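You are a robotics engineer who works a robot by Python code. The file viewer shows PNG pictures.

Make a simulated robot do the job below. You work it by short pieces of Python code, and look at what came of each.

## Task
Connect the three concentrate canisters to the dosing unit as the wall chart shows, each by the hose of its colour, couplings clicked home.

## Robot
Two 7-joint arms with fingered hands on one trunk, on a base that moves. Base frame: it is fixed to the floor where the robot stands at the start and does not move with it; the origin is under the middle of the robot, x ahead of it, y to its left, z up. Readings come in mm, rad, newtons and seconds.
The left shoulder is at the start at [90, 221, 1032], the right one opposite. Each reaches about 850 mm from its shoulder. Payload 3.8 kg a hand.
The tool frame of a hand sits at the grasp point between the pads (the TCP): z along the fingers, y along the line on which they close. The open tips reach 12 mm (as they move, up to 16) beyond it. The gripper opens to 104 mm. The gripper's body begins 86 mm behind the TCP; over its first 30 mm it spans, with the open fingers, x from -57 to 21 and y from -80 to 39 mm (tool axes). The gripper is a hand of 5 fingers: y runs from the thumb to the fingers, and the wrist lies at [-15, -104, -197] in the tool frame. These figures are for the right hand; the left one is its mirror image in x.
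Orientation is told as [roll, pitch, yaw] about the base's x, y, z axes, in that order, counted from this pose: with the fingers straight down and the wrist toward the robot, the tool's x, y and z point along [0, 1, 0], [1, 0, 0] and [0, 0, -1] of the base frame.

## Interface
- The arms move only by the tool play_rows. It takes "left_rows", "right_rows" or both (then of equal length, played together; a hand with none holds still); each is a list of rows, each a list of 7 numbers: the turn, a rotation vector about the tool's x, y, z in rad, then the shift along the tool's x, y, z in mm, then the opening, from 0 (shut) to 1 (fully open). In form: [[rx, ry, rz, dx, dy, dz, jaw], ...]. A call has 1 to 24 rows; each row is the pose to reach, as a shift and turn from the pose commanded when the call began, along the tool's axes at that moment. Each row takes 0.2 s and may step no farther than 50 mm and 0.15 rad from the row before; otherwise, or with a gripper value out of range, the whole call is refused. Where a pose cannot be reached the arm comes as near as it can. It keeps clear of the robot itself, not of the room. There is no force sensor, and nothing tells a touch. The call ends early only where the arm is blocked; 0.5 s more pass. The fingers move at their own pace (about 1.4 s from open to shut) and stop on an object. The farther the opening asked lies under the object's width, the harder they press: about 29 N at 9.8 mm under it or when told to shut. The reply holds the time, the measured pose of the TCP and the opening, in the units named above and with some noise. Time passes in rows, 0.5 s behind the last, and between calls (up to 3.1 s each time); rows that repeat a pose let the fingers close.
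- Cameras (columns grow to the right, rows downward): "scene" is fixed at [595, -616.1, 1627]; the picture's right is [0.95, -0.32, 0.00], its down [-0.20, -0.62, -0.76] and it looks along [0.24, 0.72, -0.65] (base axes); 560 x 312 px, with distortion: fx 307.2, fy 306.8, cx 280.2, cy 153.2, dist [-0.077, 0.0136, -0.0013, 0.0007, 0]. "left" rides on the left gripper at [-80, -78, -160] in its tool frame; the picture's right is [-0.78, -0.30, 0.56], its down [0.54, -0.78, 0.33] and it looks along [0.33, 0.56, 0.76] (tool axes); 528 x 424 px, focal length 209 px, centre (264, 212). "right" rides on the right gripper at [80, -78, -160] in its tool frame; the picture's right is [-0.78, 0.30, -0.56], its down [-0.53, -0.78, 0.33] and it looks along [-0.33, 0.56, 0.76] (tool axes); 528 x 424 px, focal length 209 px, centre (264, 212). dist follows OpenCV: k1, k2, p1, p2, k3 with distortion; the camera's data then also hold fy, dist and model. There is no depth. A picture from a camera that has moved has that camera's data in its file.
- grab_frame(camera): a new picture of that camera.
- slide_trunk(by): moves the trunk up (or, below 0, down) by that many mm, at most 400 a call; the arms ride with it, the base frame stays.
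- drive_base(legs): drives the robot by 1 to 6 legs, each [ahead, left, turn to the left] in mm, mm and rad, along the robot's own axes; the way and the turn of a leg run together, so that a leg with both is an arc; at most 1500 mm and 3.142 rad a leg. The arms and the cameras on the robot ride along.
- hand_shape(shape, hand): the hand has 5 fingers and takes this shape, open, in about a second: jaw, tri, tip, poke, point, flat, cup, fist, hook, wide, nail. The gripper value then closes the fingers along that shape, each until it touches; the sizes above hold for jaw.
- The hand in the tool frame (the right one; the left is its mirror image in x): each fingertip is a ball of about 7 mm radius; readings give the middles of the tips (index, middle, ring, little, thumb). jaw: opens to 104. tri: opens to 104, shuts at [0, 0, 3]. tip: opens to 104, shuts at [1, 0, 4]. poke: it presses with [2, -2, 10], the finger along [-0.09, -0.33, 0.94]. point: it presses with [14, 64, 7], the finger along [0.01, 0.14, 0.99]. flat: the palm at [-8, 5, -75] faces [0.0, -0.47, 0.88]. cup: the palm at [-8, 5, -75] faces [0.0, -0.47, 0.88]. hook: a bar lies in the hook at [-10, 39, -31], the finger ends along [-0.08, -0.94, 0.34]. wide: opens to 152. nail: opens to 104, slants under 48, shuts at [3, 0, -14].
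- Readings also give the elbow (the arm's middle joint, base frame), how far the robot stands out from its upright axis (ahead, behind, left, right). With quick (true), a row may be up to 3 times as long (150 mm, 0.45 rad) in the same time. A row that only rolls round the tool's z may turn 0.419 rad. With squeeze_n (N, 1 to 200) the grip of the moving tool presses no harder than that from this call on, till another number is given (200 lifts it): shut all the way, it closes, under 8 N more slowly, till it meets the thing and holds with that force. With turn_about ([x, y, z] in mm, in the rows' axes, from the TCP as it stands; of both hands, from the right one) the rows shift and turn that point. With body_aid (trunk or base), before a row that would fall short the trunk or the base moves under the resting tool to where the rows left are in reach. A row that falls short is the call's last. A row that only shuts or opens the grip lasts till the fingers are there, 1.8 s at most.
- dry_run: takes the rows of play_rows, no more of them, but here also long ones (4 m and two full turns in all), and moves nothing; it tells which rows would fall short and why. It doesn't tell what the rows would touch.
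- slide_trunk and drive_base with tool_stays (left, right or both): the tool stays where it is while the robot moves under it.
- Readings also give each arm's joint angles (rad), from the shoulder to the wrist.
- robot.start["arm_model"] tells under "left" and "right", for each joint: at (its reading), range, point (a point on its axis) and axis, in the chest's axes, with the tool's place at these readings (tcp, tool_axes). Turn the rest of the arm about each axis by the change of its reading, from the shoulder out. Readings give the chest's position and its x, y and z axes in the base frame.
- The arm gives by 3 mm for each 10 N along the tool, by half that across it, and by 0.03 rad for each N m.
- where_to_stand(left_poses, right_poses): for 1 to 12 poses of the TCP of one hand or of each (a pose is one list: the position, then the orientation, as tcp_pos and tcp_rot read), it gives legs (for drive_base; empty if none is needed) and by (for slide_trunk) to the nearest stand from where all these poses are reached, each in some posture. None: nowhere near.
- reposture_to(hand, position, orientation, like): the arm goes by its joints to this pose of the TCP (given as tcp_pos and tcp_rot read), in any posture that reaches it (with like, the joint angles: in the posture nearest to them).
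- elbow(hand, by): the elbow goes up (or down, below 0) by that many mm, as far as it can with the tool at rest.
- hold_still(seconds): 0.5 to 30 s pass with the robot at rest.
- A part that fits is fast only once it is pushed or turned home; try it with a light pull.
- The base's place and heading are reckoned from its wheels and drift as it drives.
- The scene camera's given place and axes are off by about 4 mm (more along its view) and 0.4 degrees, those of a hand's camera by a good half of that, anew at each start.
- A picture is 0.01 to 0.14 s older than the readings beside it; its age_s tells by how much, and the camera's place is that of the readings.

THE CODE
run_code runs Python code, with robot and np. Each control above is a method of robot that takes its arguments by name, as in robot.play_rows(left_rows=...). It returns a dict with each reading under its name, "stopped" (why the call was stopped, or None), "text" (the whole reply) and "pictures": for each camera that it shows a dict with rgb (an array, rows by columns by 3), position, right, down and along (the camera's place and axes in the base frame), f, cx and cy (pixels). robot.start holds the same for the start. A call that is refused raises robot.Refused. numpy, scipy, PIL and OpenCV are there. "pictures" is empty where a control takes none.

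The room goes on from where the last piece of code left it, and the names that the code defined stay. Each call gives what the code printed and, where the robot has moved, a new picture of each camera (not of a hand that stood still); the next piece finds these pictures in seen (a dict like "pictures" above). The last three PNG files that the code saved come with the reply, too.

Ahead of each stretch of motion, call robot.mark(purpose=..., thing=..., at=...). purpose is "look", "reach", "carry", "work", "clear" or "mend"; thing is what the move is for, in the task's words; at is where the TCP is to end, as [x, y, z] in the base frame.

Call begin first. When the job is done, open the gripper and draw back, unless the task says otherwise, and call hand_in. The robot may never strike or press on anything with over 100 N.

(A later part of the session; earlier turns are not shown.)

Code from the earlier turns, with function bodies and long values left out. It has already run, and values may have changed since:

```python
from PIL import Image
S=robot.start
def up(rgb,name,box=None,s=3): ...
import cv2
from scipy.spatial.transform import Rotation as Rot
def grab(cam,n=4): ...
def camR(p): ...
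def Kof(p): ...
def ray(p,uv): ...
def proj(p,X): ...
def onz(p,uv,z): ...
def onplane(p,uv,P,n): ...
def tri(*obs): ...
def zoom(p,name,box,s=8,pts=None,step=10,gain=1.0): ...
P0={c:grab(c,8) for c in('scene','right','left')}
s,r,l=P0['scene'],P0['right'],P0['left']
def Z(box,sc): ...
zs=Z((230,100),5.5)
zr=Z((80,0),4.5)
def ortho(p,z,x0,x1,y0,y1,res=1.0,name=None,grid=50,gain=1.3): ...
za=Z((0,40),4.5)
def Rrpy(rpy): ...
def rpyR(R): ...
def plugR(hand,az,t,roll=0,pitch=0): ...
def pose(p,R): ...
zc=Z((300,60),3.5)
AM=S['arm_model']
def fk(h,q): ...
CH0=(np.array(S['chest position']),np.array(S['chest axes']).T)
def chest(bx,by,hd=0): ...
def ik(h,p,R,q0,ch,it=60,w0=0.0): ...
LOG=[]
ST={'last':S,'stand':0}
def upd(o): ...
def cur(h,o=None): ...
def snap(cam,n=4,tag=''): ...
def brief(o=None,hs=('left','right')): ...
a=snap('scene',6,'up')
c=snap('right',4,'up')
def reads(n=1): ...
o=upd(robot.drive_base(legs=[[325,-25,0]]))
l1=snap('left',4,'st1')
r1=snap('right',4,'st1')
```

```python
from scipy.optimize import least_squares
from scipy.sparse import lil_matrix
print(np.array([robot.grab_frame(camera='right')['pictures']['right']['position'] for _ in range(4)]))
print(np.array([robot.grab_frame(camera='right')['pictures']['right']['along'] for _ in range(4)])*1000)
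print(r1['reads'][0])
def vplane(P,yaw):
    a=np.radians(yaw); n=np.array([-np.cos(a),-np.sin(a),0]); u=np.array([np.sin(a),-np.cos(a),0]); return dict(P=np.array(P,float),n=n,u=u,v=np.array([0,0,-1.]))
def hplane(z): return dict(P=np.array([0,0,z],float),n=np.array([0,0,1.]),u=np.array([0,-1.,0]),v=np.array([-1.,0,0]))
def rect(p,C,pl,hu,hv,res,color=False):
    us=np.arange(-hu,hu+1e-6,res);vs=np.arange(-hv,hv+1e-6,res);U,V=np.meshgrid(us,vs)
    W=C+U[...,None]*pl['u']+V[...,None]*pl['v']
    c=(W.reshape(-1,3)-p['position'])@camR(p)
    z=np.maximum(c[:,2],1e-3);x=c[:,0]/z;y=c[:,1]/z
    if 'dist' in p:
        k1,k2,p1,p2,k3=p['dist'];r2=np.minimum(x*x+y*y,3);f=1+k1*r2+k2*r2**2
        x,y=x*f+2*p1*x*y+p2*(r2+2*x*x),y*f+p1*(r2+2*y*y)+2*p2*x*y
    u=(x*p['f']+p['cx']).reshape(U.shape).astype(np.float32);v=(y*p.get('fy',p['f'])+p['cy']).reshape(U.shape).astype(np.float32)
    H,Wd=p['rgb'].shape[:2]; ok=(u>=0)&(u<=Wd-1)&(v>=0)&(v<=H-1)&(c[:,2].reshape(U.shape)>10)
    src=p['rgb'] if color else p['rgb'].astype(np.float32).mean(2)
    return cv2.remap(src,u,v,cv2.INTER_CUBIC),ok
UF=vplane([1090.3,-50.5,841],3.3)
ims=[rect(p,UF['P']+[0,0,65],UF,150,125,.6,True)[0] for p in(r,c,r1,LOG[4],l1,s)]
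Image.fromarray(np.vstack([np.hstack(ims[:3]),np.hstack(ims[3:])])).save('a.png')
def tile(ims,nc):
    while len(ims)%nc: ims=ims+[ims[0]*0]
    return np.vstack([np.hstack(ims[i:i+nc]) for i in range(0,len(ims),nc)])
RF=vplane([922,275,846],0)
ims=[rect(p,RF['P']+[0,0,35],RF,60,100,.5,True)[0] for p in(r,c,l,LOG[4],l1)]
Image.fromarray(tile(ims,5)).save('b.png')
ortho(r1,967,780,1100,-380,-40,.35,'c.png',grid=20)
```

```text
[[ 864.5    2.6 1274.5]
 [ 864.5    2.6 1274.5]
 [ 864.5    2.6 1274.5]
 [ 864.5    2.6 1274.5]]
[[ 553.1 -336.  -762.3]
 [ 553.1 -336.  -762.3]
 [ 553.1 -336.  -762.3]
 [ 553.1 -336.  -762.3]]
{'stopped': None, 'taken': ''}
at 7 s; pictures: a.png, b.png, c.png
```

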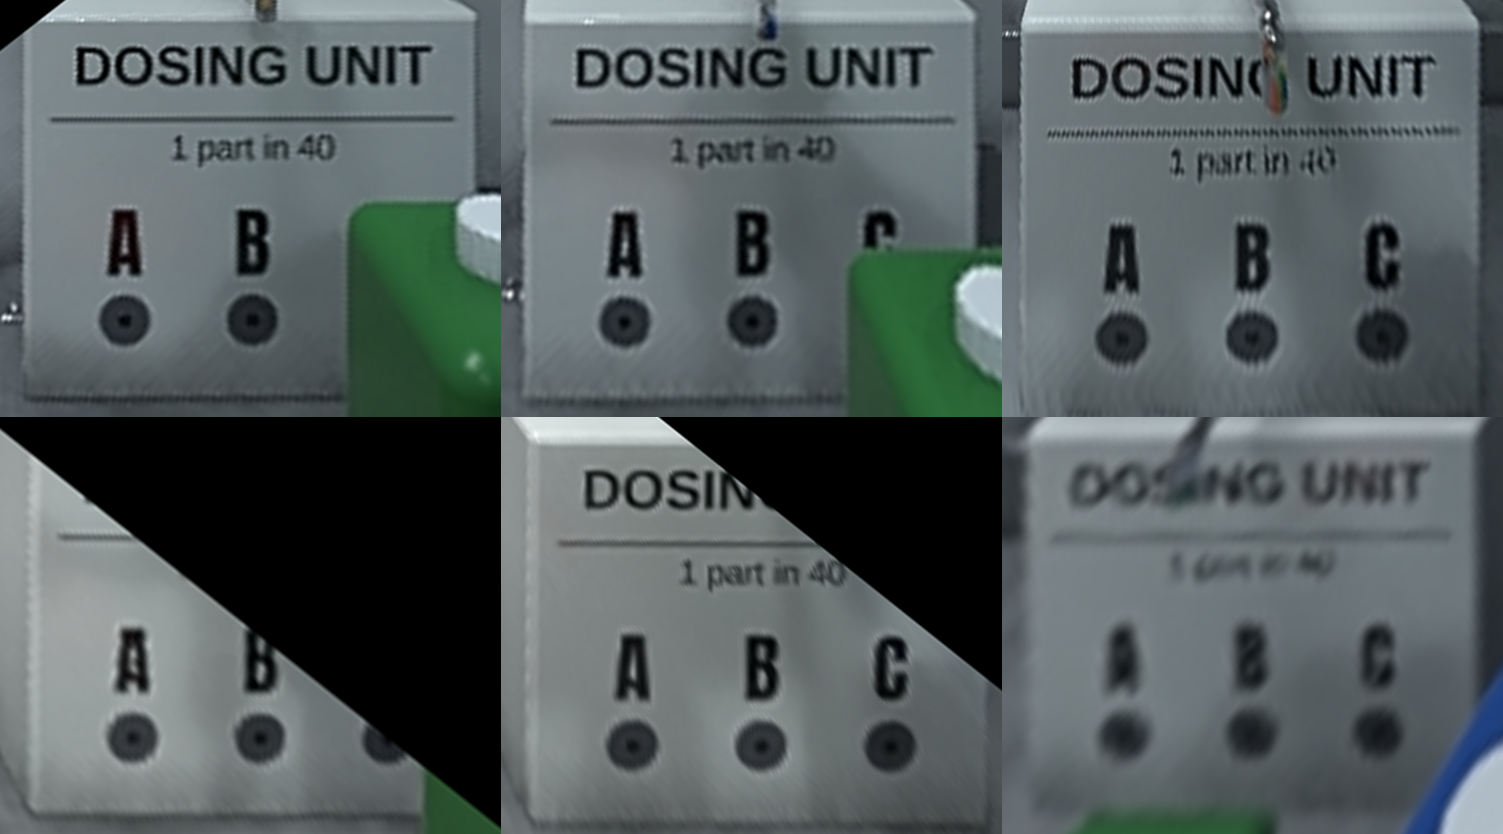

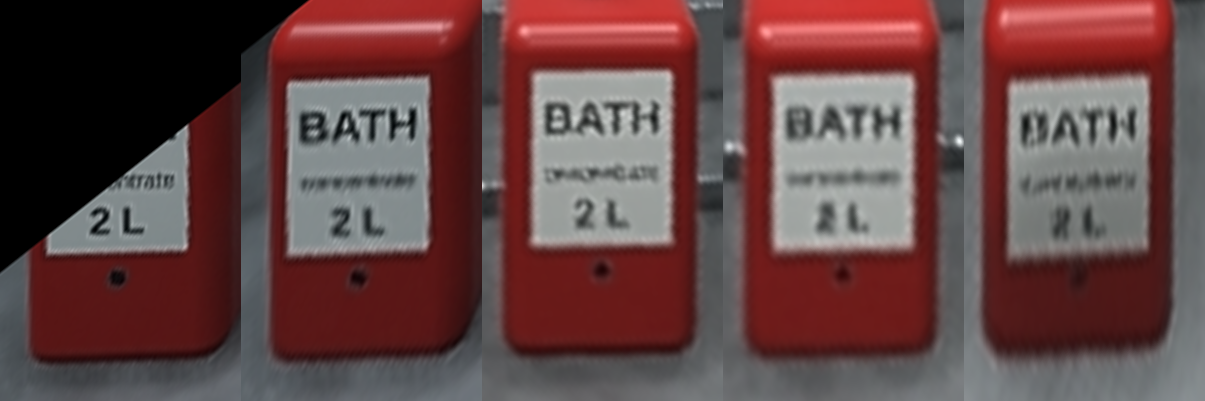

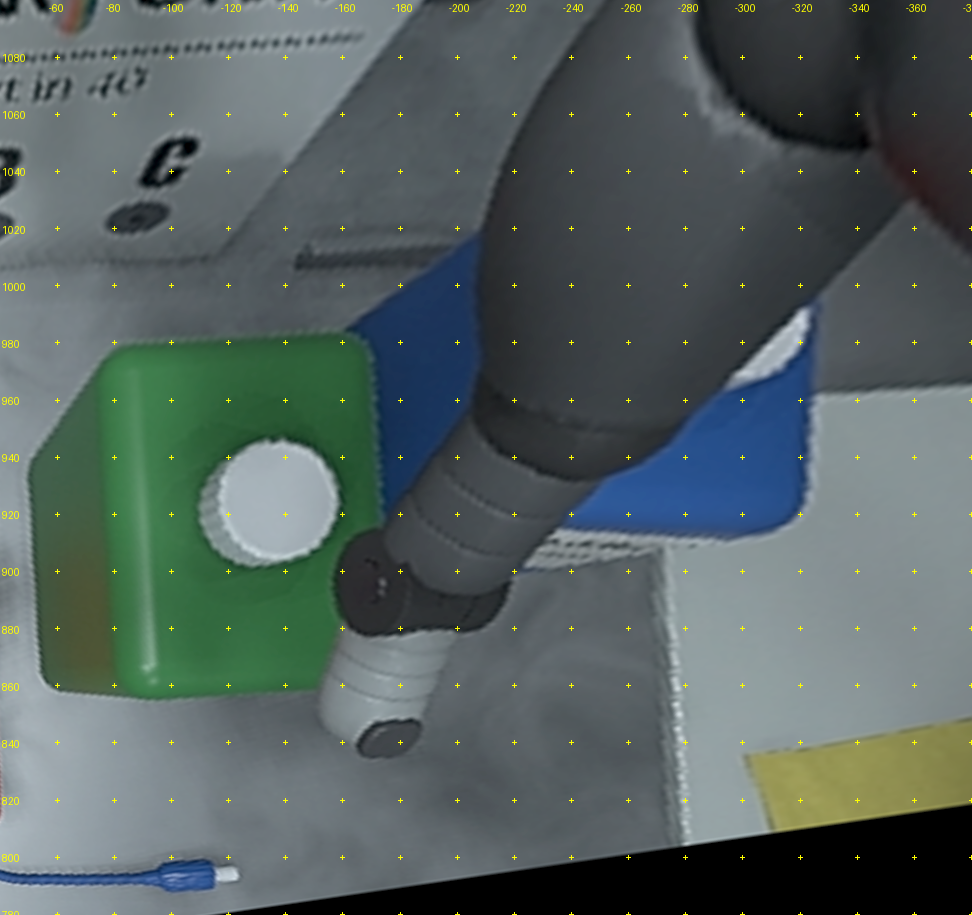

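```python
def snap(cam,n=4,tag=''):
    ps=[robot.grab_frame(camera=cam)['pictures'][cam] for _ in range(n)]
    p=dict(ps[-1]); p['rgb']=np.mean([q['rgb'].astype(float) for q in ps],0).round().astype(np.uint8)
    p['cam']=cam;p['tag']=tag;p['stand']=ST['stand'];p['read']={k:v for k,v in ST['last'].items() if k not in('pictures','text')}
    p['i']=len(LOG);LOG.append(p); return p
for i,p in enumerate(LOG): p['i']=i; print(i,p['cam'],p['tag'])
# state of the adjustment
BA=dict(mount={c:np.zeros(6) for c in('left','right','scene')},stand={},noise={},
        planes={'unit':dict(P=np.array([1090.3,-50.5,841]),yaw=3.3,off=0.),'red':dict(P=np.array([922,275,846.]),yaw=2.,off=0.),'table':dict(z=795.),
                'wall':dict(P=np.array([1235,-50,1200.]),yaw=3.3,off=0.)})
FE=[];OB={}
def plane(name,par=None):
    d=BA['planes'][name]
    if 'z' in d: return hplane(d['z'] if par is None else par[0])
    yaw,off=(d['yaw'],d['off']) if par is None else par
    pl=vplane(d['P'],yaw); pl['P']=pl['P']+pl['n']*off; return pl
def Tstand(k,v=None):
    v=BA['stand'].get(k,np.zeros(3)) if v is None else v
    R=Rot.from_euler('z',v[2]).as_matrix(); c=np.array([900,0,0.]); return R,c-R@c+np.array([v[0],v[1],0])
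def corrpose(p,m,st,nz):
    R=camR(p);t=np.array(p['position'],float)
    t=t+R@m[:3];R=R@Rot.from_rotvec(m[3:]).as_matrix()
    if p['cam']!='scene':
        tc=R@(np.array([0,0,195.]))+t; dR=Rot.from_rotvec(nz[3:]).as_matrix()
        t=tc+dR@(t-tc)+nz[:3];R=dR@R
        Rs,ts=Tstand(None,st);t=Rs@t+ts;R=Rs@R
    return t,R
def W(p):
    t,R=corrpose(p,BA['mount'][p['cam']],BA['stand'].get(p['stand'],np.zeros(3)),BA['noise'].get(p['i'],np.zeros(6)))
    q=dict(p);q.update(position=t,right=R[:,0],down=R[:,1],along=R[:,2]);return q
def toodo(X,k=None):
    R,t=Tstand(ST['stand'] if k is None else k);return R.T@(np.array(X)-t)
def toworld(X,k=None):
    R,t=Tstand(ST['stand'] if k is None else k);return R@np.array(X)+t
def fpos(f,pl=None):
    pl=pl or plane(f['pl']);return pl['P']+pl['u']*f['uv'][0]+pl['v']*f['uv'][1]
def addfeat(pln,X,ref,h,name=''):
    pl=plane(pln);X=np.array(X,float);uv=np.array([(X-pl['P'])@pl['u'],(X-pl['P'])@pl['v']])
    f=dict(pl=pln,uv=uv,ref=ref['i'],h=h,name=name);f['px']=proj(W(ref),fpos(f));FE.append(f);OB[(ref['i'],len(FE)-1)]=(f['px'],.3);return f
def pxmm(p,X,pl):
    a=proj(p,[X,X+pl['u'],X+pl['v']]);J=np.array([a[1]-a[0],a[2]-a[0]]).T;return np.linalg.svd(J)[1]
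def match(p,fi,search=10,thr=.85):
    f=FE[fi];pl=plane(f['pl']);pw=W(p);rw=W(LOG[f['ref']]);X=onplane(rw,f['px'],pl['P'],pl['n'])
    if (pw['position']-X)@pl['n']<5 or (X-pw['position'])@pw['along']<40: return
    sv=pxmm(pw,X,pl)
    if sv[1]*2*f['h']<4: return
    res=f['h']/24
    T,ok=rect(rw,X,pl,f['h'],f['h'],res);n=int(search/res)
    I,ok2=rect(pw,X,pl,f['h']+n*res,f['h']+n*res,res)
    if not ok.all() or not ok2[n:-n,n:-n].all(): return
    sg=.5/min(sv[1],pxmm(rw,X,pl)[1])/res*.7
    def pre(A):
        A=np.log(A.clip(0)+15);B=cv2.GaussianBlur(A,(0,0),sg,borderType=cv2.BORDER_REFLECT)
        return B-cv2.GaussianBlur(A,(0,0),10,borderType=cv2.BORDER_REFLECT) if f['pl']=='table' else B
    T2,_=rect(rw,X,pl,f['h']+n*res,f['h']+n*res,res)
    C=cv2.matchTemplate(pre(I),pre(T2)[n:-n,n:-n].copy(),cv2.TM_CCOEFF_NORMED);y,x=np.unravel_index(C.argmax(),C.shape)
    if C[y,x]<thr or min(x,y)==0 or max(x,y)==C.shape[0]-1: return
    g=np.array([C[y,x+1]-C[y,x-1],C[y+1,x]-C[y-1,x]])/2
    Hs=np.array([[C[y,x+1]+C[y,x-1]-2*C[y,x],(C[y+1,x+1]+C[y-1,x-1]-C[y+1,x-1]-C[y-1,x+1])/4],[0,C[y+1,x]+C[y-1,x]-2*C[y,x]]]);Hs[1,0]=Hs[0,1]
    ev=np.linalg.eigvalsh(-Hs)
    if ev[0]<=0 or ev[0]/ev[1]<.08: return
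    d=(np.array([x,y])-n-np.linalg.solve(Hs,g))*res
    return proj(pw,X+pl['u']*d[0]+pl['v']*d[1]),C[y,x]
def matchall(p,search=10,verbose=True,skip=()):
    cnt={}
    for fi,f in enumerate(FE):
        if f['ref']==p['i'] or f['pl'] in skip or f.get('dead'): continue
        OB.pop((p['i'],fi),None)
        m=match(p,fi,search,.8 if f['pl']=='table' else .88)
        if m is not None:
            OB[(p['i'],fi)]=(m[0],.6 if f['pl']=='table' else .25);cnt[f['pl']]=cnt.get(f['pl'],0)+1
    if verbose: print(p['i'],p['cam'],p['tag'],cnt)
def fastproj(p,t,R,X):
    c=(X-t)@R;x=c[:,0]/c[:,2];y=c[:,1]/c[:,2]
    if 'dist' in p:
        k1,k2,p1,p2,k3=p['dist'];r2=x*x+y*y;f=1+k1*r2+k2*r2**2
        x,y=x*f+2*p1*x*y+p2*(r2+2*x*x),y*f+p1*(r2+2*y*y)+2*p2*x*y
    return np.stack([x*p['f']+p['cx'],y*p.get('fy',p['f'])+p['cy']],1)
def solve(verbose=True,iters=6):
    keys=list(OB);imgs=sorted({k[0] for k in keys});stands=sorted({LOG[i]['stand'] for i in imgs if LOG[i]['cam']!='scene'}-{0})
    idx={};x=[];sig=[]
    def add(k,v,s): idx[k]=slice(len(x),len(x)+len(v));x.extend(v);sig.extend(s)
    for c_ in BA['mount']: add(('m',c_),BA['mount'][c_],[3]*3+[.006]*3 if c_=='scene' else [1.8]*3+[.0035]*3)
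    for k in stands: add(('s',k),BA['stand'].get(k,np.zeros(3)),[15,15,.03])
    for i in imgs:
        if LOG[i]['cam']!='scene': add(('n',i),BA['noise'].get(i,np.zeros(6)),[.5]*3+[.002]*3)
    for n,d in BA['planes'].items(): add(('p',n),[d['z']] if 'z' in d else [d['yaw'],d['off']],[1e5] if 'z' in d else [100,1e3])
    for fi,f in enumerate(FE): add(('f',fi),f['uv'],[1e5,1e5])
    x=np.array(x,float);sig=np.array(sig,float)
    by={i:[k[1] for k in keys if k[0]==i] for i in imgs}
    pls=np.array([f['pl'] for f in FE]);f0=idx[('f',0)].start
    def pts(x):
        UV=x[f0:].reshape(-1,2);X=np.zeros((len(FE),3))
        for n in BA['planes']:
            pl=plane(n,x[idx[('p',n)]]);m=pls==n;X[m]=pl['P']+UV[m,:1]*pl['u']+UV[m,1:]*pl['v']
        return X
    ob={i:np.array([OB[(i,f)][0] for f in by[i]]) for i in imgs};sg={i:np.array([OB[(i,f)][1] for f in by[i]])[:,None] for i in imgs}
    def ri(i,x,X):
        p=LOG[i];t,R=corrpose(p,x[idx[('m',p['cam'])]],x[idx[('s',p['stand'])]] if ('s',p['stand']) in idx else np.zeros(3),x[idx[('n',i)]] if ('n',i) in idx else np.zeros(6))
        return ((fastproj(p,t,R,X[by[i]])-ob[i])/sg[i]).ravel()
    for it in range(iters):
        X=pts(x);H=np.diag(1/sig**2);g=x/sig**2;rs={}
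        Xd={}
        for n in BA['planes']:
            for j in range(idx[('p',n)].start,idx[('p',n)].stop): y=x.copy();y[j]+=1e-4;Xd[j]=pts(y)
        Xf=[]
        for a_ in(0,1): y=x.copy();y[f0+a_::2]+=1e-4;Xf.append(pts(y))
        for i in imgs:
            p=LOG[i];r0=ri(i,x,X);rs[i]=r0;cols=[];J=[]
            for k in[('m',p['cam']),('s',p['stand']),('n',i)]:
                if k in idx:
                    for j in range(idx[k].start,idx[k].stop):
                        y=x.copy();y[j]+=1e-6;cols.append(j);J.append((ri(i,y,X)-r0)/1e-6)
            for j in Xd: cols.append(j);J.append((ri(i,x,Xd[j])-r0)/1e-4)
            for a_ in(0,1):
                d=(ri(i,x,Xf[a_])-r0)/1e-4
                for n_,f in enumerate(by[i]):
                    v=np.zeros_like(d);v[2*n_:2*n_+2]=d[2*n_:2*n_+2];cols.append(f0+2*f+a_);J.append(v)
            J=np.array(J).T;e=np.linalg.norm(r0.reshape(-1,2),axis=1);w=np.repeat(1/(1+(e/(2 if it>1 else 10))**2),2)
            H[np.ix_(cols,cols)]+=J.T@(J*w[:,None]);g[cols]+=J.T@(w*r0)
        x=x-np.linalg.solve(H,g)
    for k,sl in idx.items():
        v=x[sl].copy()
        if k[0]=='m':BA['mount'][k[1]]=v
        elif k[0]=='s':BA['stand'][k[1]]=v
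        elif k[0]=='n':BA['noise'][k[1]]=v
        elif k[0]=='f':FE[k[1]]['uv']=v
        else:
            d=BA['planes'][k[1]]
            if 'z' in d:d['z']=v[0]
            else:d['yaw'],d['off']=v
    if verbose:
        sd=np.sqrt(np.diag(np.linalg.inv(H)));k3=np.array([1,1,1,1e3,1e3,1e3])
        for k,sl in idx.items():
            if k[0]=='m':print(k,x[sl]*k3,'+-',sd[sl]*k3)
            if k[0]=='s':print(k,x[sl]*[1,1,1e3],'+-',sd[sl]*[1,1,1e3])
            if k[0]=='p':print(k,np.round(x[sl],2).tolist(),'+-',np.round(sd[sl],2).tolist())
        for i in imgs[-(verbose if verbose is not True else 99):]:
            e=np.linalg.norm(rs[i].reshape(-1,2)*sg[i],axis=1);print(i,LOG[i]['cam'],LOG[i]['tag'],len(e),'med px %.2f'%np.median(e),BA['noise'].get(i,np.zeros(6))*k3)
print('wall',tri((r1,(655/2.5,130/2.5)),(s,zs(990,66))))
WF=vplane([1235,-50,1200],3.3)
Image.fromarray(tile([rect(p,WF['P']+[0,120,0],WF,260,160,1,True)[0] for p in(c,r1,LOG[4],l1,s)],3)).save('a.png')
```

```text
0 scene start
1 right start
2 left start
3 scene up
4 left up
5 right up
6 scene st1
7 left st1
8 right st1
wall (array([1241.2,   28.8, 1103.5]), [[-0.2, 0.8], [0.1, -0.3]])
at 7 s; pictures: a.png
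```

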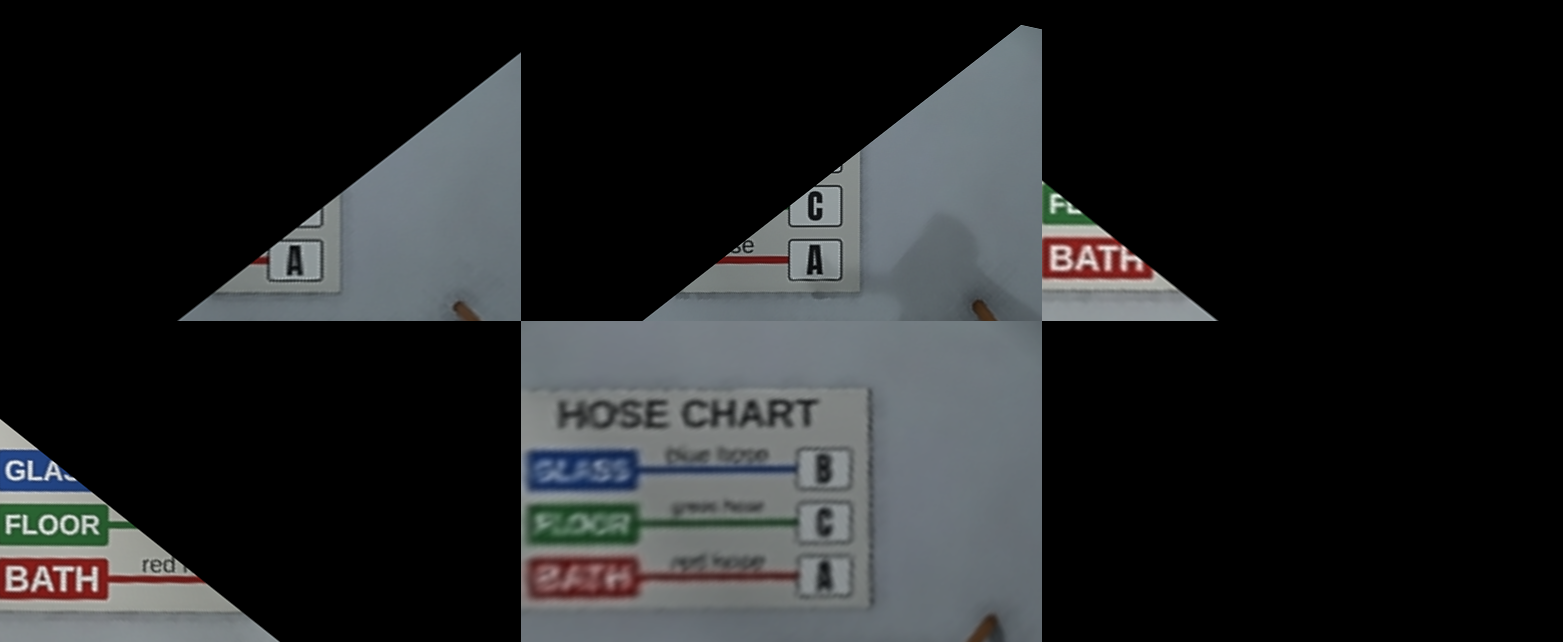

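```python
FE.clear();OB.clear()
BA['planes']['wall']['P']=np.array([1245,-50,1200.])
def ufp(x,y): return UF['P']+np.array([0,0,65])+UF['u']*(x*.6-150)+UF['v']*(y*.6-125)
rr=LOG[1]
for nm,(x,y),h in [('A',(125,320),20),('B',(252,320),20),('lA',(125,243),22),('lB',(252,243),22),('DO',(108,66),20),('SI',(175,66),20),('UN',(338,66),20),('IT',(402,66),20),('1p',(198,148),18),('40',(312,148),18)]:
    addfeat('unit',ufp(x,y),rr,h,nm)
addfeat('unit',ufp(889-501,745-417),LOG[7],20,'C');addfeat('unit',ufp(889-501,667-417),LOG[7],22,'lC')
def rfp(x,y): return RF['P']+np.array([0,0,35])+RF['u']*(x*.5-60)+RF['v']*(y*.5-100)
addfeat('red',rfp(117,278),LOG[1],10,'redsock');addfeat('red',rfp(117,220),LOG[1],16,'2L')
addfeat('red',rfp(330-241,125),LOG[5],16,'BA');addfeat('red',rfp(388-241,125),LOG[5],16,'TH')
def wfp(x,y,p):
    X=WF['P']+np.array([0,120,0])+WF['u']*(x-260)+WF['v']*(y-160);pl=plane('wall');return onplane(p,proj(p,X),pl['P'],pl['n'])
addfeat('wall',wfp(815-521,260,r1),r1,24,'wA');addfeat('wall',wfp(815-521,210,r1),r1,18,'wC')
for x,y in[(30,578),(80,578),(30,524),(80,524)]: addfeat('wall',wfp(x,y-321,l1),l1,22,'w')
def tablefeats(p,x0,x1,y0,y1,step=70,h=28):
    pw=W(p);pl=plane('table');n=0
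    for x in np.arange(x0,x1,step):
        for y in np.arange(y0,y1,step):
            X=np.array([x,y,pl['P'][2]]);A,ok=rect(pw,X,pl,h+4,h+4,1.5,True)
            if not ok.all(): continue
            A=A.astype(float);g=A.mean(2)
            if (A.max(2)-A.min(2)).max()>28 or g.min()<55 or g.max()>235 or np.abs(cv2.Laplacian(cv2.GaussianBlur(g,(0,0),1),-1)).max()>5: continue
            addfeat('table',X,p,h,'t');n+=1
    return n
print(tablefeats(LOG[1],680,1060,-260,330,50),tablefeats(LOG[2],740,1060,300,620,50))
for p in LOG: matchall(p,14)
solve(False)
for p in LOG: matchall(p,6,False)
solve()
FN={f['name']:f for f in FE}
for n in('A','B','C','redsock'):print(n,fpos(FN[n]))
```

```text
16 22
0 scene start {'unit': 8, 'wall': 2, 'table': 19}
1 right start {'table': 2}
2 left start {'red': 3, 'table': 15}
3 scene up {'unit': 6, 'wall': 2, 'table': 12}
4 left up {'unit': 3, 'red': 3, 'wall': 1, 'table': 36}
5 right up {'unit': 10, 'red': 1, 'table': 20}
6 scene st1 {'unit': 8, 'wall': 2, 'table': 18}
7 left st1 {'unit': 6, 'red': 2, 'table': 11}
8 right st1 {'unit': 10, 'table': 2}
('m', 'left') [-0.2 -0.7  1.6 -2.1  2.2 -3.3] +- [1.5 1.5 1.4 2.2 2.1 2. ]
('m', 'right') [ 0.5  0.3 -1.   1.1 -1.1  0.3] +- [1.3 1.4 1.4 2.  2.  2.2]
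('m', 'scene') [-2.2  0.8 -0.8  2.6 -3.6  2.7] +- [2.3 2.2 2.5 1.9 2.  2.3]
('s', 1) [ 0.  -1.6  1.3] +- [1.3 1.  2.4]
('p', 'unit') [3.66, 8.1] +- [0.2, 2.4]
('p', 'red') [2.02, 2.26] +- [1.95, 2.2]
('p', 'table') [795.01] +- [2.39]
('p', 'wall') [3.63, 0.1] +- [0.37, 3.22]
0 scene start 32 med px 0.08 [0. 0. 0. 0. 0. 0.]
1 right start 32 med px 0.05 [ 0.2  0.1  0.   0.4 -0.5  0.7]
2 left start 40 med px 0.05 [ 0.  -0.  -0.2 -0.5  1.3 -0.3]
3 scene up 26 med px 0.08 [0. 0. 0. 0. 0. 0.]
4 left up 45 med px 0.06 [ 0.1  0.   0.1 -0.5 -0.7  0.9]
5 right up 34 med px 0.06 [-0.2 -0.1  0.1  0.3  0.3 -0.3]
6 scene st1 30 med px 0.08 [0. 0. 0. 0. 0. 0.]
7 left st1 26 med px 0.06 [0.  0.  0.  0.  0.1 0.4]
8 right st1 14 med px 0.02 [-0.  -0.  -0.1 -0.2  0.  -0.1]
A [1077.3   25.4  845.2]
B [1082.1  -49.3  844.8]
C [1086.9 -124.4  845.5]
redsock [919.7 276.4 844.9]
at 7 s; pictures: none, as the robot has not moved
```

```python
from scipy.spatial.transform import RotationSpline,Slerp
from scipy.interpolate import CubicSpline,PchipInterpolator
def path(h,wps,v=40,w=.12,start=None,ease=True,nmin=3):
    """smooth path through waypoints [(p,R),...] (odometry frame) -> list of (p,R)"""
    p0,R0=start or cur(h); P=np.array([p0]+[np.array(a,float) for a,_ in wps]);Rs=Rot.from_matrix([R0]+[b for _,b in wps])
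    d=np.array([max(np.linalg.norm(P[i+1]-P[i])/v,(Rs[i+1]*Rs[i].inv()).magnitude()/w,1e-3) for i in range(len(P)-1)])
    u=np.r_[0,np.cumsum(d)];uu=np.linspace(0,u[-1],400)
    Pf=PchipInterpolator(u,P);Rf=RotationSpline(u,Rs) if len(P)>2 else Slerp(u,Rs)
    Pd=Pf(uu);Rd=Rf(uu);ds=np.maximum(np.linalg.norm(np.diff(Pd,axis=0),axis=1)/v,(Rd[1:]*Rd[:-1].inv()).magnitude()/w)+1e-9
    sarc=np.r_[0,np.cumsum(ds)];L=sarc[-1]
    n=max(nmin,int(np.ceil(L+(1.6 if ease else 0))))
    wt=np.ones(n)
    if ease and n>=3:
        wt[0]=.5;wt[-1]=.3
        if n>=4: wt[-2]=.7
    sk=np.cumsum(wt)/wt.sum()*L;uk=np.minimum(np.interp(sk,sarc,uu),u[-1])
    return [(Pf(x),Rf(x).as_matrix()) for x in uk]
def rows(ps,start,jaws):
    p0,R0=start
    return [[float(x) for x in np.r_[Rot.from_matrix(R0.T@R).as_rotvec(),R0.T@(p-p0),j]] for (p,R),j in zip(ps,jaws)]
JAW={'left':1.,'right':1.};CMD={}
def cmd(h): return CMD.get(h) or cur(h)
def play(h,ps,jaw=None,dry=False,start=None,**kw):
    st=start or cmd(h);n=len(ps)
    j0=JAW[h];jaws=[j0]*n if jaw is None else (list(jaw) if hasattr(jaw,'__len__') else list(j0+(jaw-j0)*np.minimum(1,np.arange(1,n+1)/max(1,n*.6))))
    if dry:
        k=np.unique(np.linspace(0,n-1,min(n,24)).round().astype(int))
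        o=robot.dry_run(**{h+'_rows':rows([ps[i] for i in k],st,[jaws[i] for i in k])});print(o['text']);return o
    nc=int(np.ceil(n/24));m=int(np.ceil(n/nc))
    for i in range(0,n,m):
        o=upd(robot.play_rows(**{h+'_rows':rows(ps[i:i+m],st,jaws[i:i+m])},**kw));st=ps[i:i+m][-1];JAW[h]=jaws[i:i+m][-1];CMD[h]=st
        e=cur(h)[0]-st[0];er=Rot.from_matrix(cur(h)[1]@st[1].T).as_rotvec()
        print(h,'at',cur(h)[0],'err',e,'rot err mrad',er*1e3,'w',o[h+'_gripper_width'],'elbow',o[h+'_elbow'])
        if o.get('stopped') or np.linalg.norm(e)>15: print(o['text']);CMD.pop(h);break
    return o
def go(h,wps,jaw=None,dry=False,v=40,w=.12,nmin=3,**kw):
    return play(h,path(h,wps,v,w,start=cmd(h),nmin=nmin),jaw,dry,**kw)
def O(p,R):
    Rs,ts=Tstand(ST['stand']);return Rs.T@(np.array(p,float)-ts),Rs.T@R
print('green cap',*tri((W(s),zs(601,538)),(W(r),zr(1148,598)),(W(r1),(585/2.5-.5,745/2.5-.5))))
im1=ortho(W(r1),960,820,1020,-230,-40,.3,grid=20);im2=ortho(W(s),960,820,1020,-230,-40,.3,grid=20);im3=ortho(W(c),960,820,1020,-230,-40,.3,grid=20);im4=ortho(W(r),960,820,1020,-230,-40,.3,grid=20)
Image.fromarray(tile([np.array(i) for i in(im1,im2,im3,im4)],2)).save('a.png')
Rg=Rrpy([0,0,np.radians(93)])
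go('right',[O([922,-128,1030],Rrpy([0,0,np.radians(88)])),O([920,-130,925],Rg),O([920,-130,950],Rg),O([820,-160,965],Rg),O([785,-330,960],Rg),O([785,-330,925],Rg)],dry=True)
```

```text
green cap [ 921.2 -130.4  983.9] [[-0.0, 0.1], [0.0, -0.1], [-0.0, 0.0]]
right hand would fall short: row 7, 8, 9, 10, 11, 12, 13, 14, 15, 16, 17, 18, 19, 20, 21, 22, 23, 24 (row 7: joint 7 at its end (1 is at the shoulder); short by 10.0 mm and 0.209 rad; another posture of the arm reaches the last pose; with body_aid the robot looks for a place from which the rows are in reach)
right fingertips at the last pose, as now bent (base frame): [[775.0, -248.0, 940.0], [792.0, -246.0, 939.0], [809.0, -244.0, 943.0], [828.0, -249.0, 964.0], [790.0, -413.0, 941.0]]
at 7 s; pictures: scene, a.png
```

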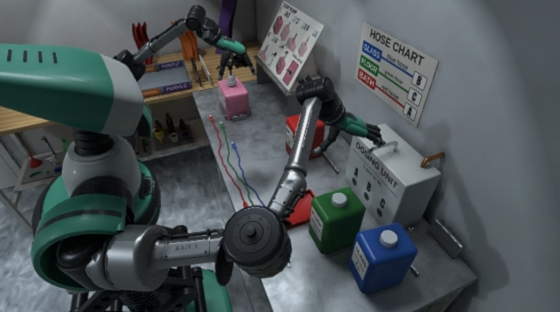

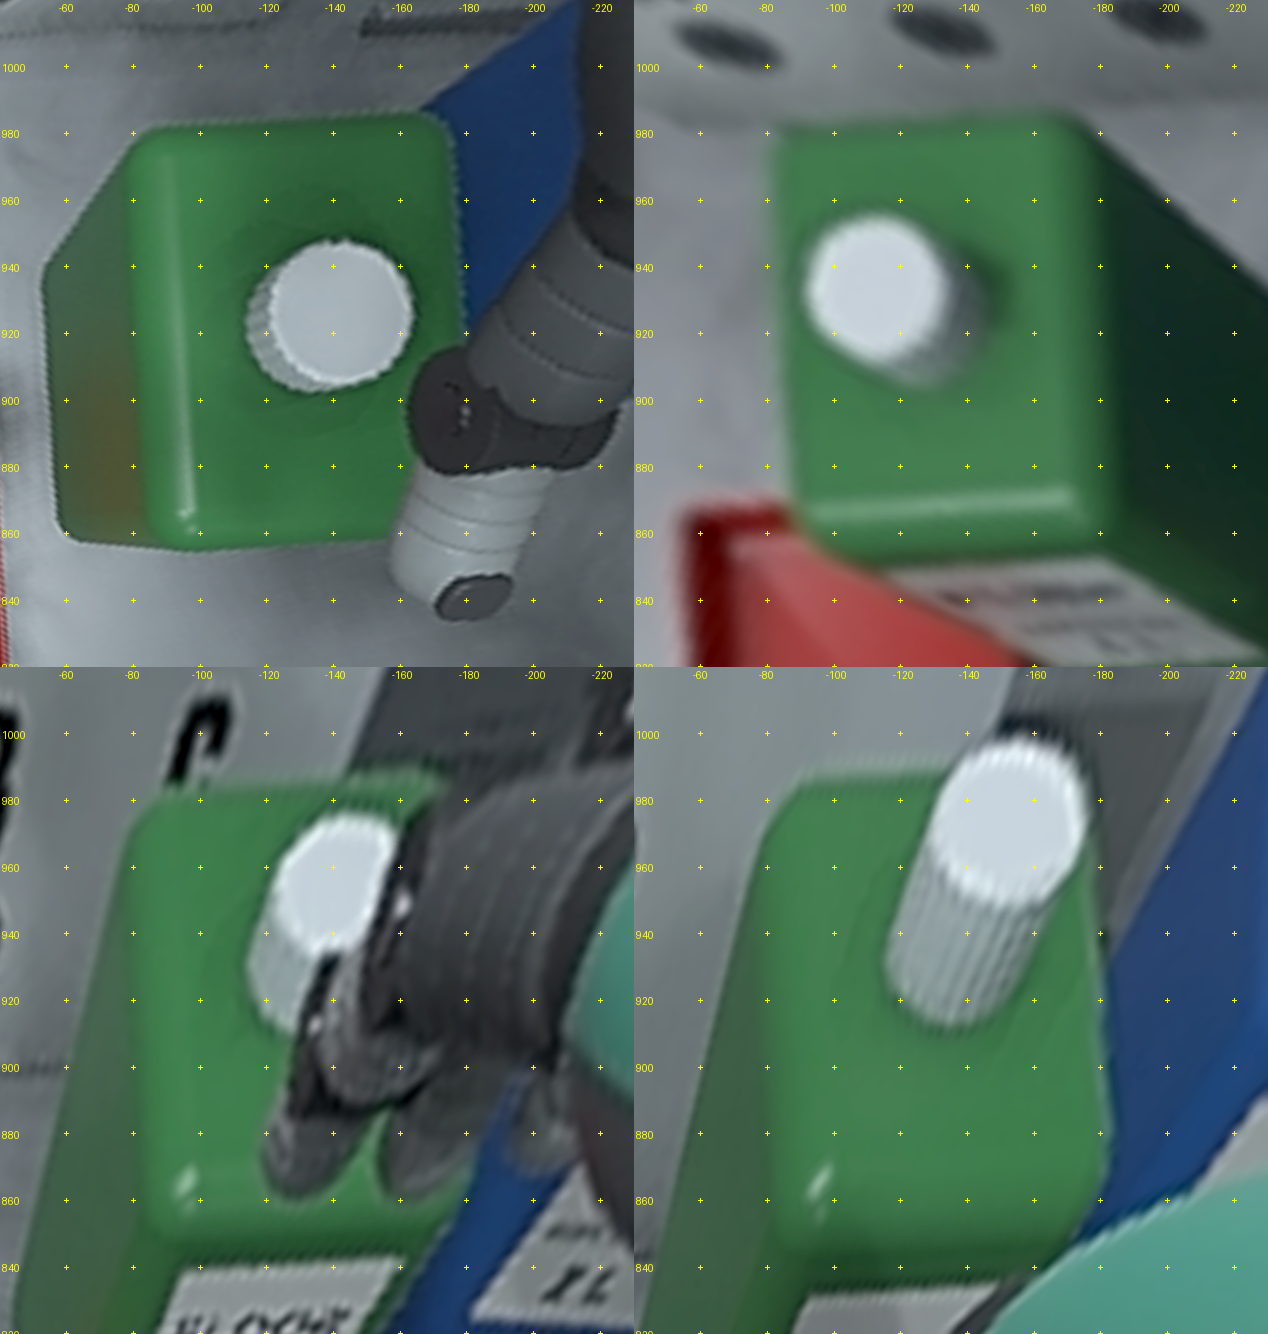

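```python
G0=np.array([921.2,-130.4]);Rg=plugR('right',3.3,12)
Ra=plugR('right',18,10)
pg=np.array([924,-130.2,934.])
go('right',[O([925,-122,1040],Ra),O([924,-130,1000],Rg),O(pg,Rg),O(pg+[0,0,45],Rg),O([835,-170,980],Rg),O([793,-300,970],Rg),O([793,-300,934],Rg)],dry=True)
def mychest():
    o=ST['last'];return np.array(o['chest position']),np.array(o['chest axes']).T
def simq(h,ps,q=None,ch=None):
    q=np.array(ST['last'][h+'_joint angles']) if q is None else q;ch=ch or mychest();out=[]
    for p,R in ps:
        q,e,er,el=ik(h,p,R,q,ch);out.append((q,e,er,el))
    return out
for q,e,er,el in simq('right',path('right',[O([925,-122,1040],Ra),O([924,-130,1000],Rg),O(pg,Rg)]))[::2]: print(np.round(q,2).tolist(),round(e,1),el)
```

```text
every row is in reach
right fingertips at the last pose, as now bent (base frame): [[801.0, -381.0, 950.0], [785.0, -383.0, 946.0], [768.0, -385.0, 946.0], [745.0, -380.0, 963.0], [786.0, -216.0, 950.0]]
[1.86, 0.43, -1.37, 1.41, -2.02, 1.52, -2.14] 0.0 [ 643.6 -339.9 1212.3]
[1.87, 0.42, -1.39, 1.44, -2.08, 1.62, -1.88] 0.0 [ 644.  -338.4 1213. ]
[1.86, 0.41, -1.41, 1.45, -2.12, 1.72, -1.64] 0.0 [ 646.  -334.2 1209.5]
[1.83, 0.38, -1.43, 1.44, -2.14, 1.81, -1.41] 0.0 [ 649.3 -327.2 1202.8]
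[1.8, 0.34, -1.44, 1.4, -2.16, 1.9, -1.19] 0.0 [ 653.4 -316.8 1193.7]
[1.8, 0.3, -1.5, 1.34, -2.13, 1.97, -0.96] 0.0 [ 656.7 -303.7 1191.2]
[1.82, 0.25, -1.63, 1.26, -2.02, 1.97, -0.71] 0.0 [ 658.8 -289.4 1194.9]
[1.72, 0.24, -1.68, 1.25, -2.06, 1.9, -0.62] 0.0 [ 661.3 -286.6 1163.5]
at 7 s; pictures: scene
```

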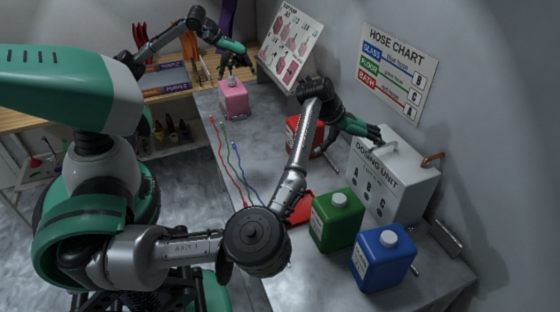

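```python
robot.mark(purpose='reach',thing='green canister',at=[924,-130,934])
go('right',[O([925,-122,1040],Ra),O([924,-130,1000],Rg),O(pg,Rg)],jaw=.88)
r2=snap('right',4,'can');s2=snap('scene',4,'can');print(ST['last']['right_fingertips'])
zoom(r2,'a.png',(0,0,528,424),2.5,gain=1.3,step=20);zoom(s2,'b.png',(260,90,460,300),6,gain=1.5)
```

```text
right at [ 924.4 -128.8  937.3] err [ 0.6 -0.2  3.3] rot err mrad [ 5.1 -2.3 -3.5] w 134.6 elbow [662.2, -281.2, 1195.6]
[[5.9, 74.4, -6.9], [-10.4, 73.7, -6.0], [-27.5, 75.3, -8.8], [-43.7, 71.3, -30.9], [0.0, -74.2, -7.5]]
at 11 s; pictures: scene, right, a.png, b.png
```

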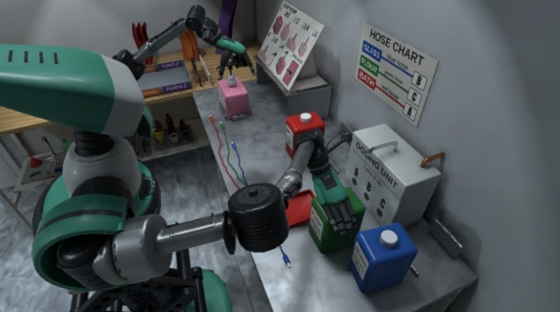

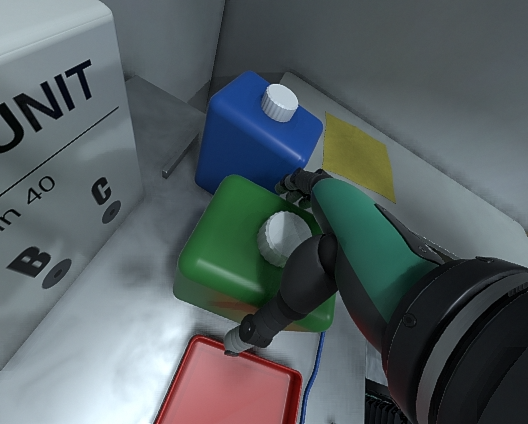

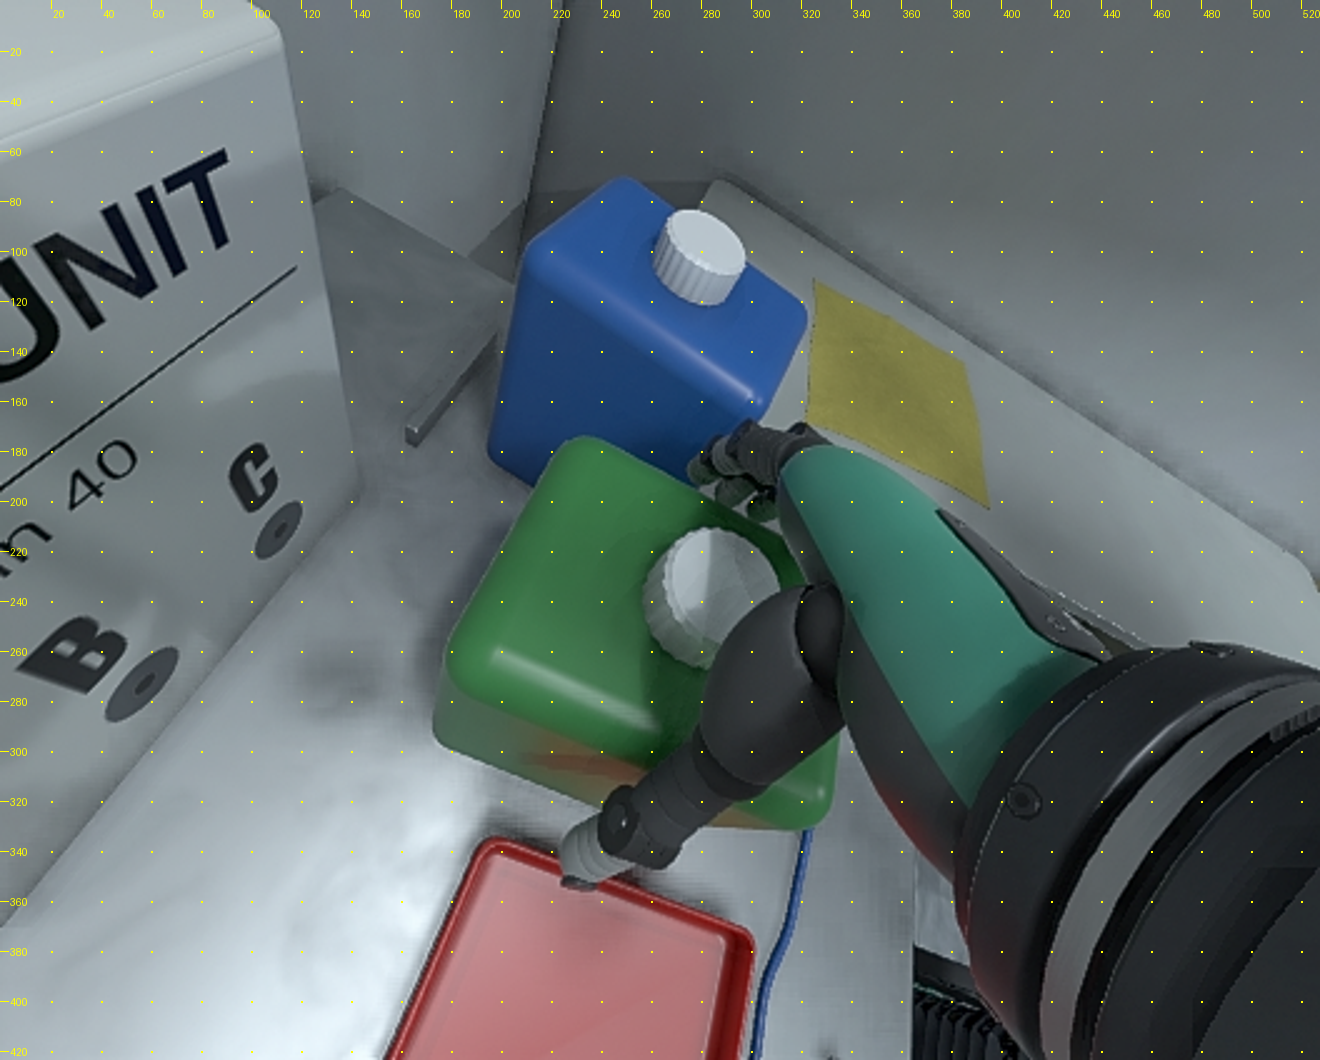

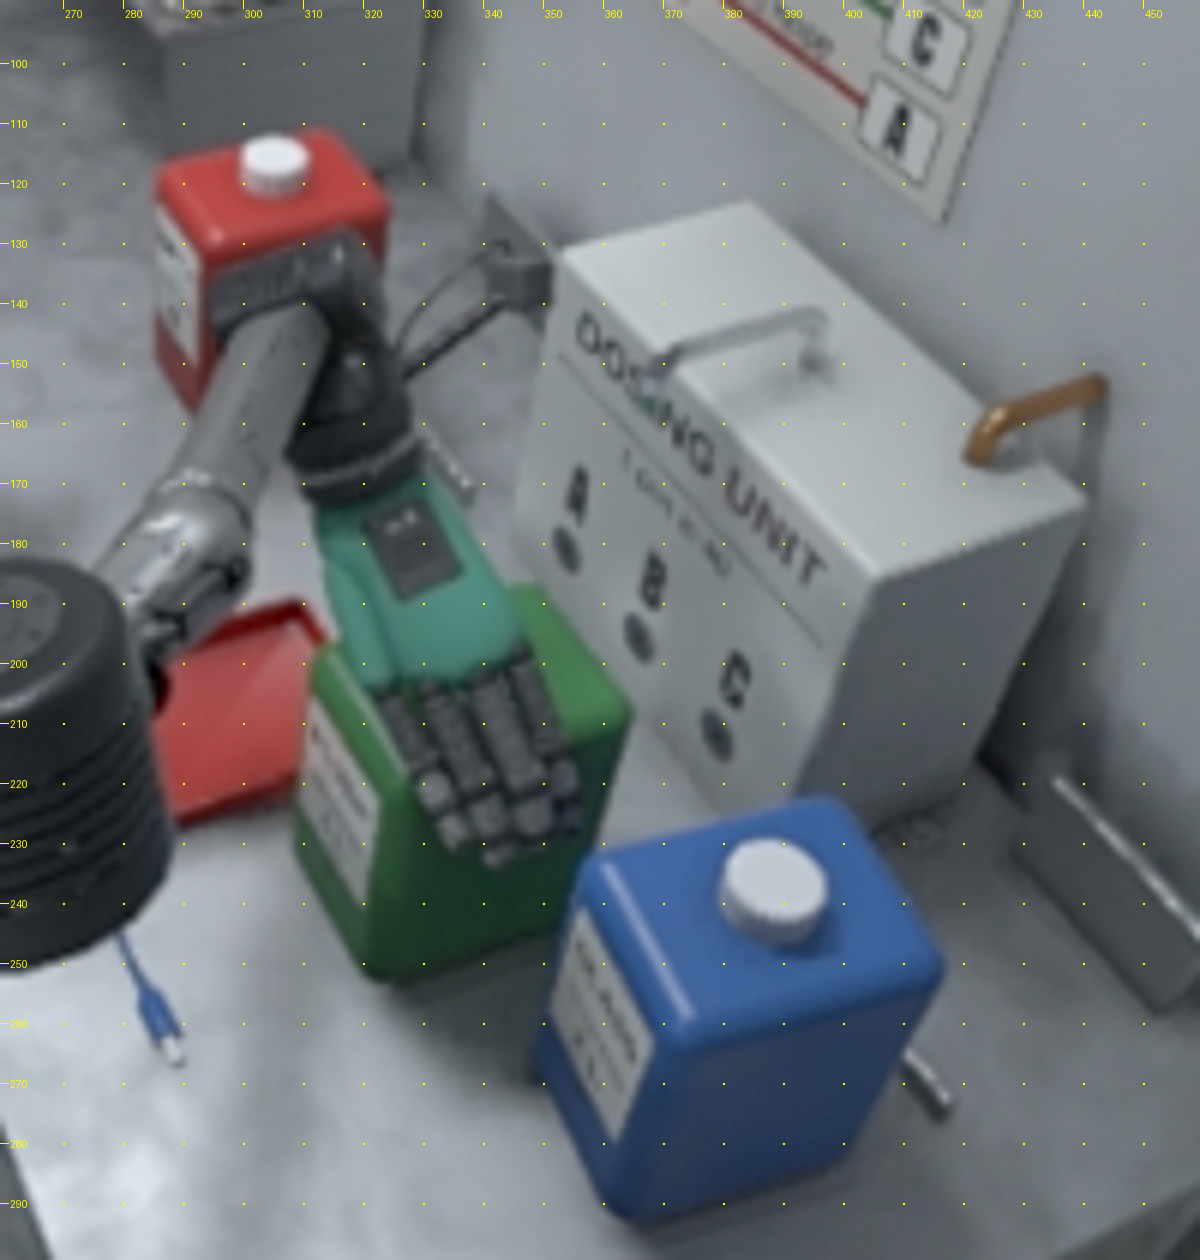

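```python
p,R=cmd('right')
robot.mark(purpose='reach',thing='green canister',at=[924,-129,937])
play('right',[(p+[0,0,2],R)]*4,jaw=[.72,.6,.5,.5]);print(ST['last']['right_fingertips'])
r3=snap('right',3,'gripped')
robot.mark(purpose='carry',thing='green canister',at=[793,-300,936])
go('right',[(p+[-4,0,24],R)],v=10)
print(ST['last']['right_fingertips'])
r4=snap('right',3,'lift');s4=snap('scene',4,'lift')
Image.fromarray(np.hstack([r3['rgb'],r4['rgb']])).resize((1584,636)).save('a.png');zoom(s4,'b.png',(260,90,460,300),5,gain=1.5)
```

```text
right at [ 923.3 -129.8  939.3] err [-0.5 -1.2  3.3] rot err mrad [ 3.  -0.4  1.5] w 119.3 elbow [662.5, -279.6, 1199.4]
[[5.7, 62.2, 1.4], [-11.1, 62.1, 2.1], [-27.5, 58.9, 0.6], [-42.6, 69.2, -28.3], [-1.2, -68.4, -4.2]]
right at [ 920.8 -129.8  958.6] err [ 1.  -1.2  0.6] rot err mrad [ 0.9  1.5 -1.5] w 105.0 elbow [658.2, -283.9, 1207.0]
[[6.4, 57.3, 2.1], [-10.6, 54.3, 4.3], [-27.4, 53.0, -0.1], [-43.4, 65.2, -27.4], [0.2, -59.4, 0.3]]
at 13 s; pictures: scene, right, a.png, b.png
```

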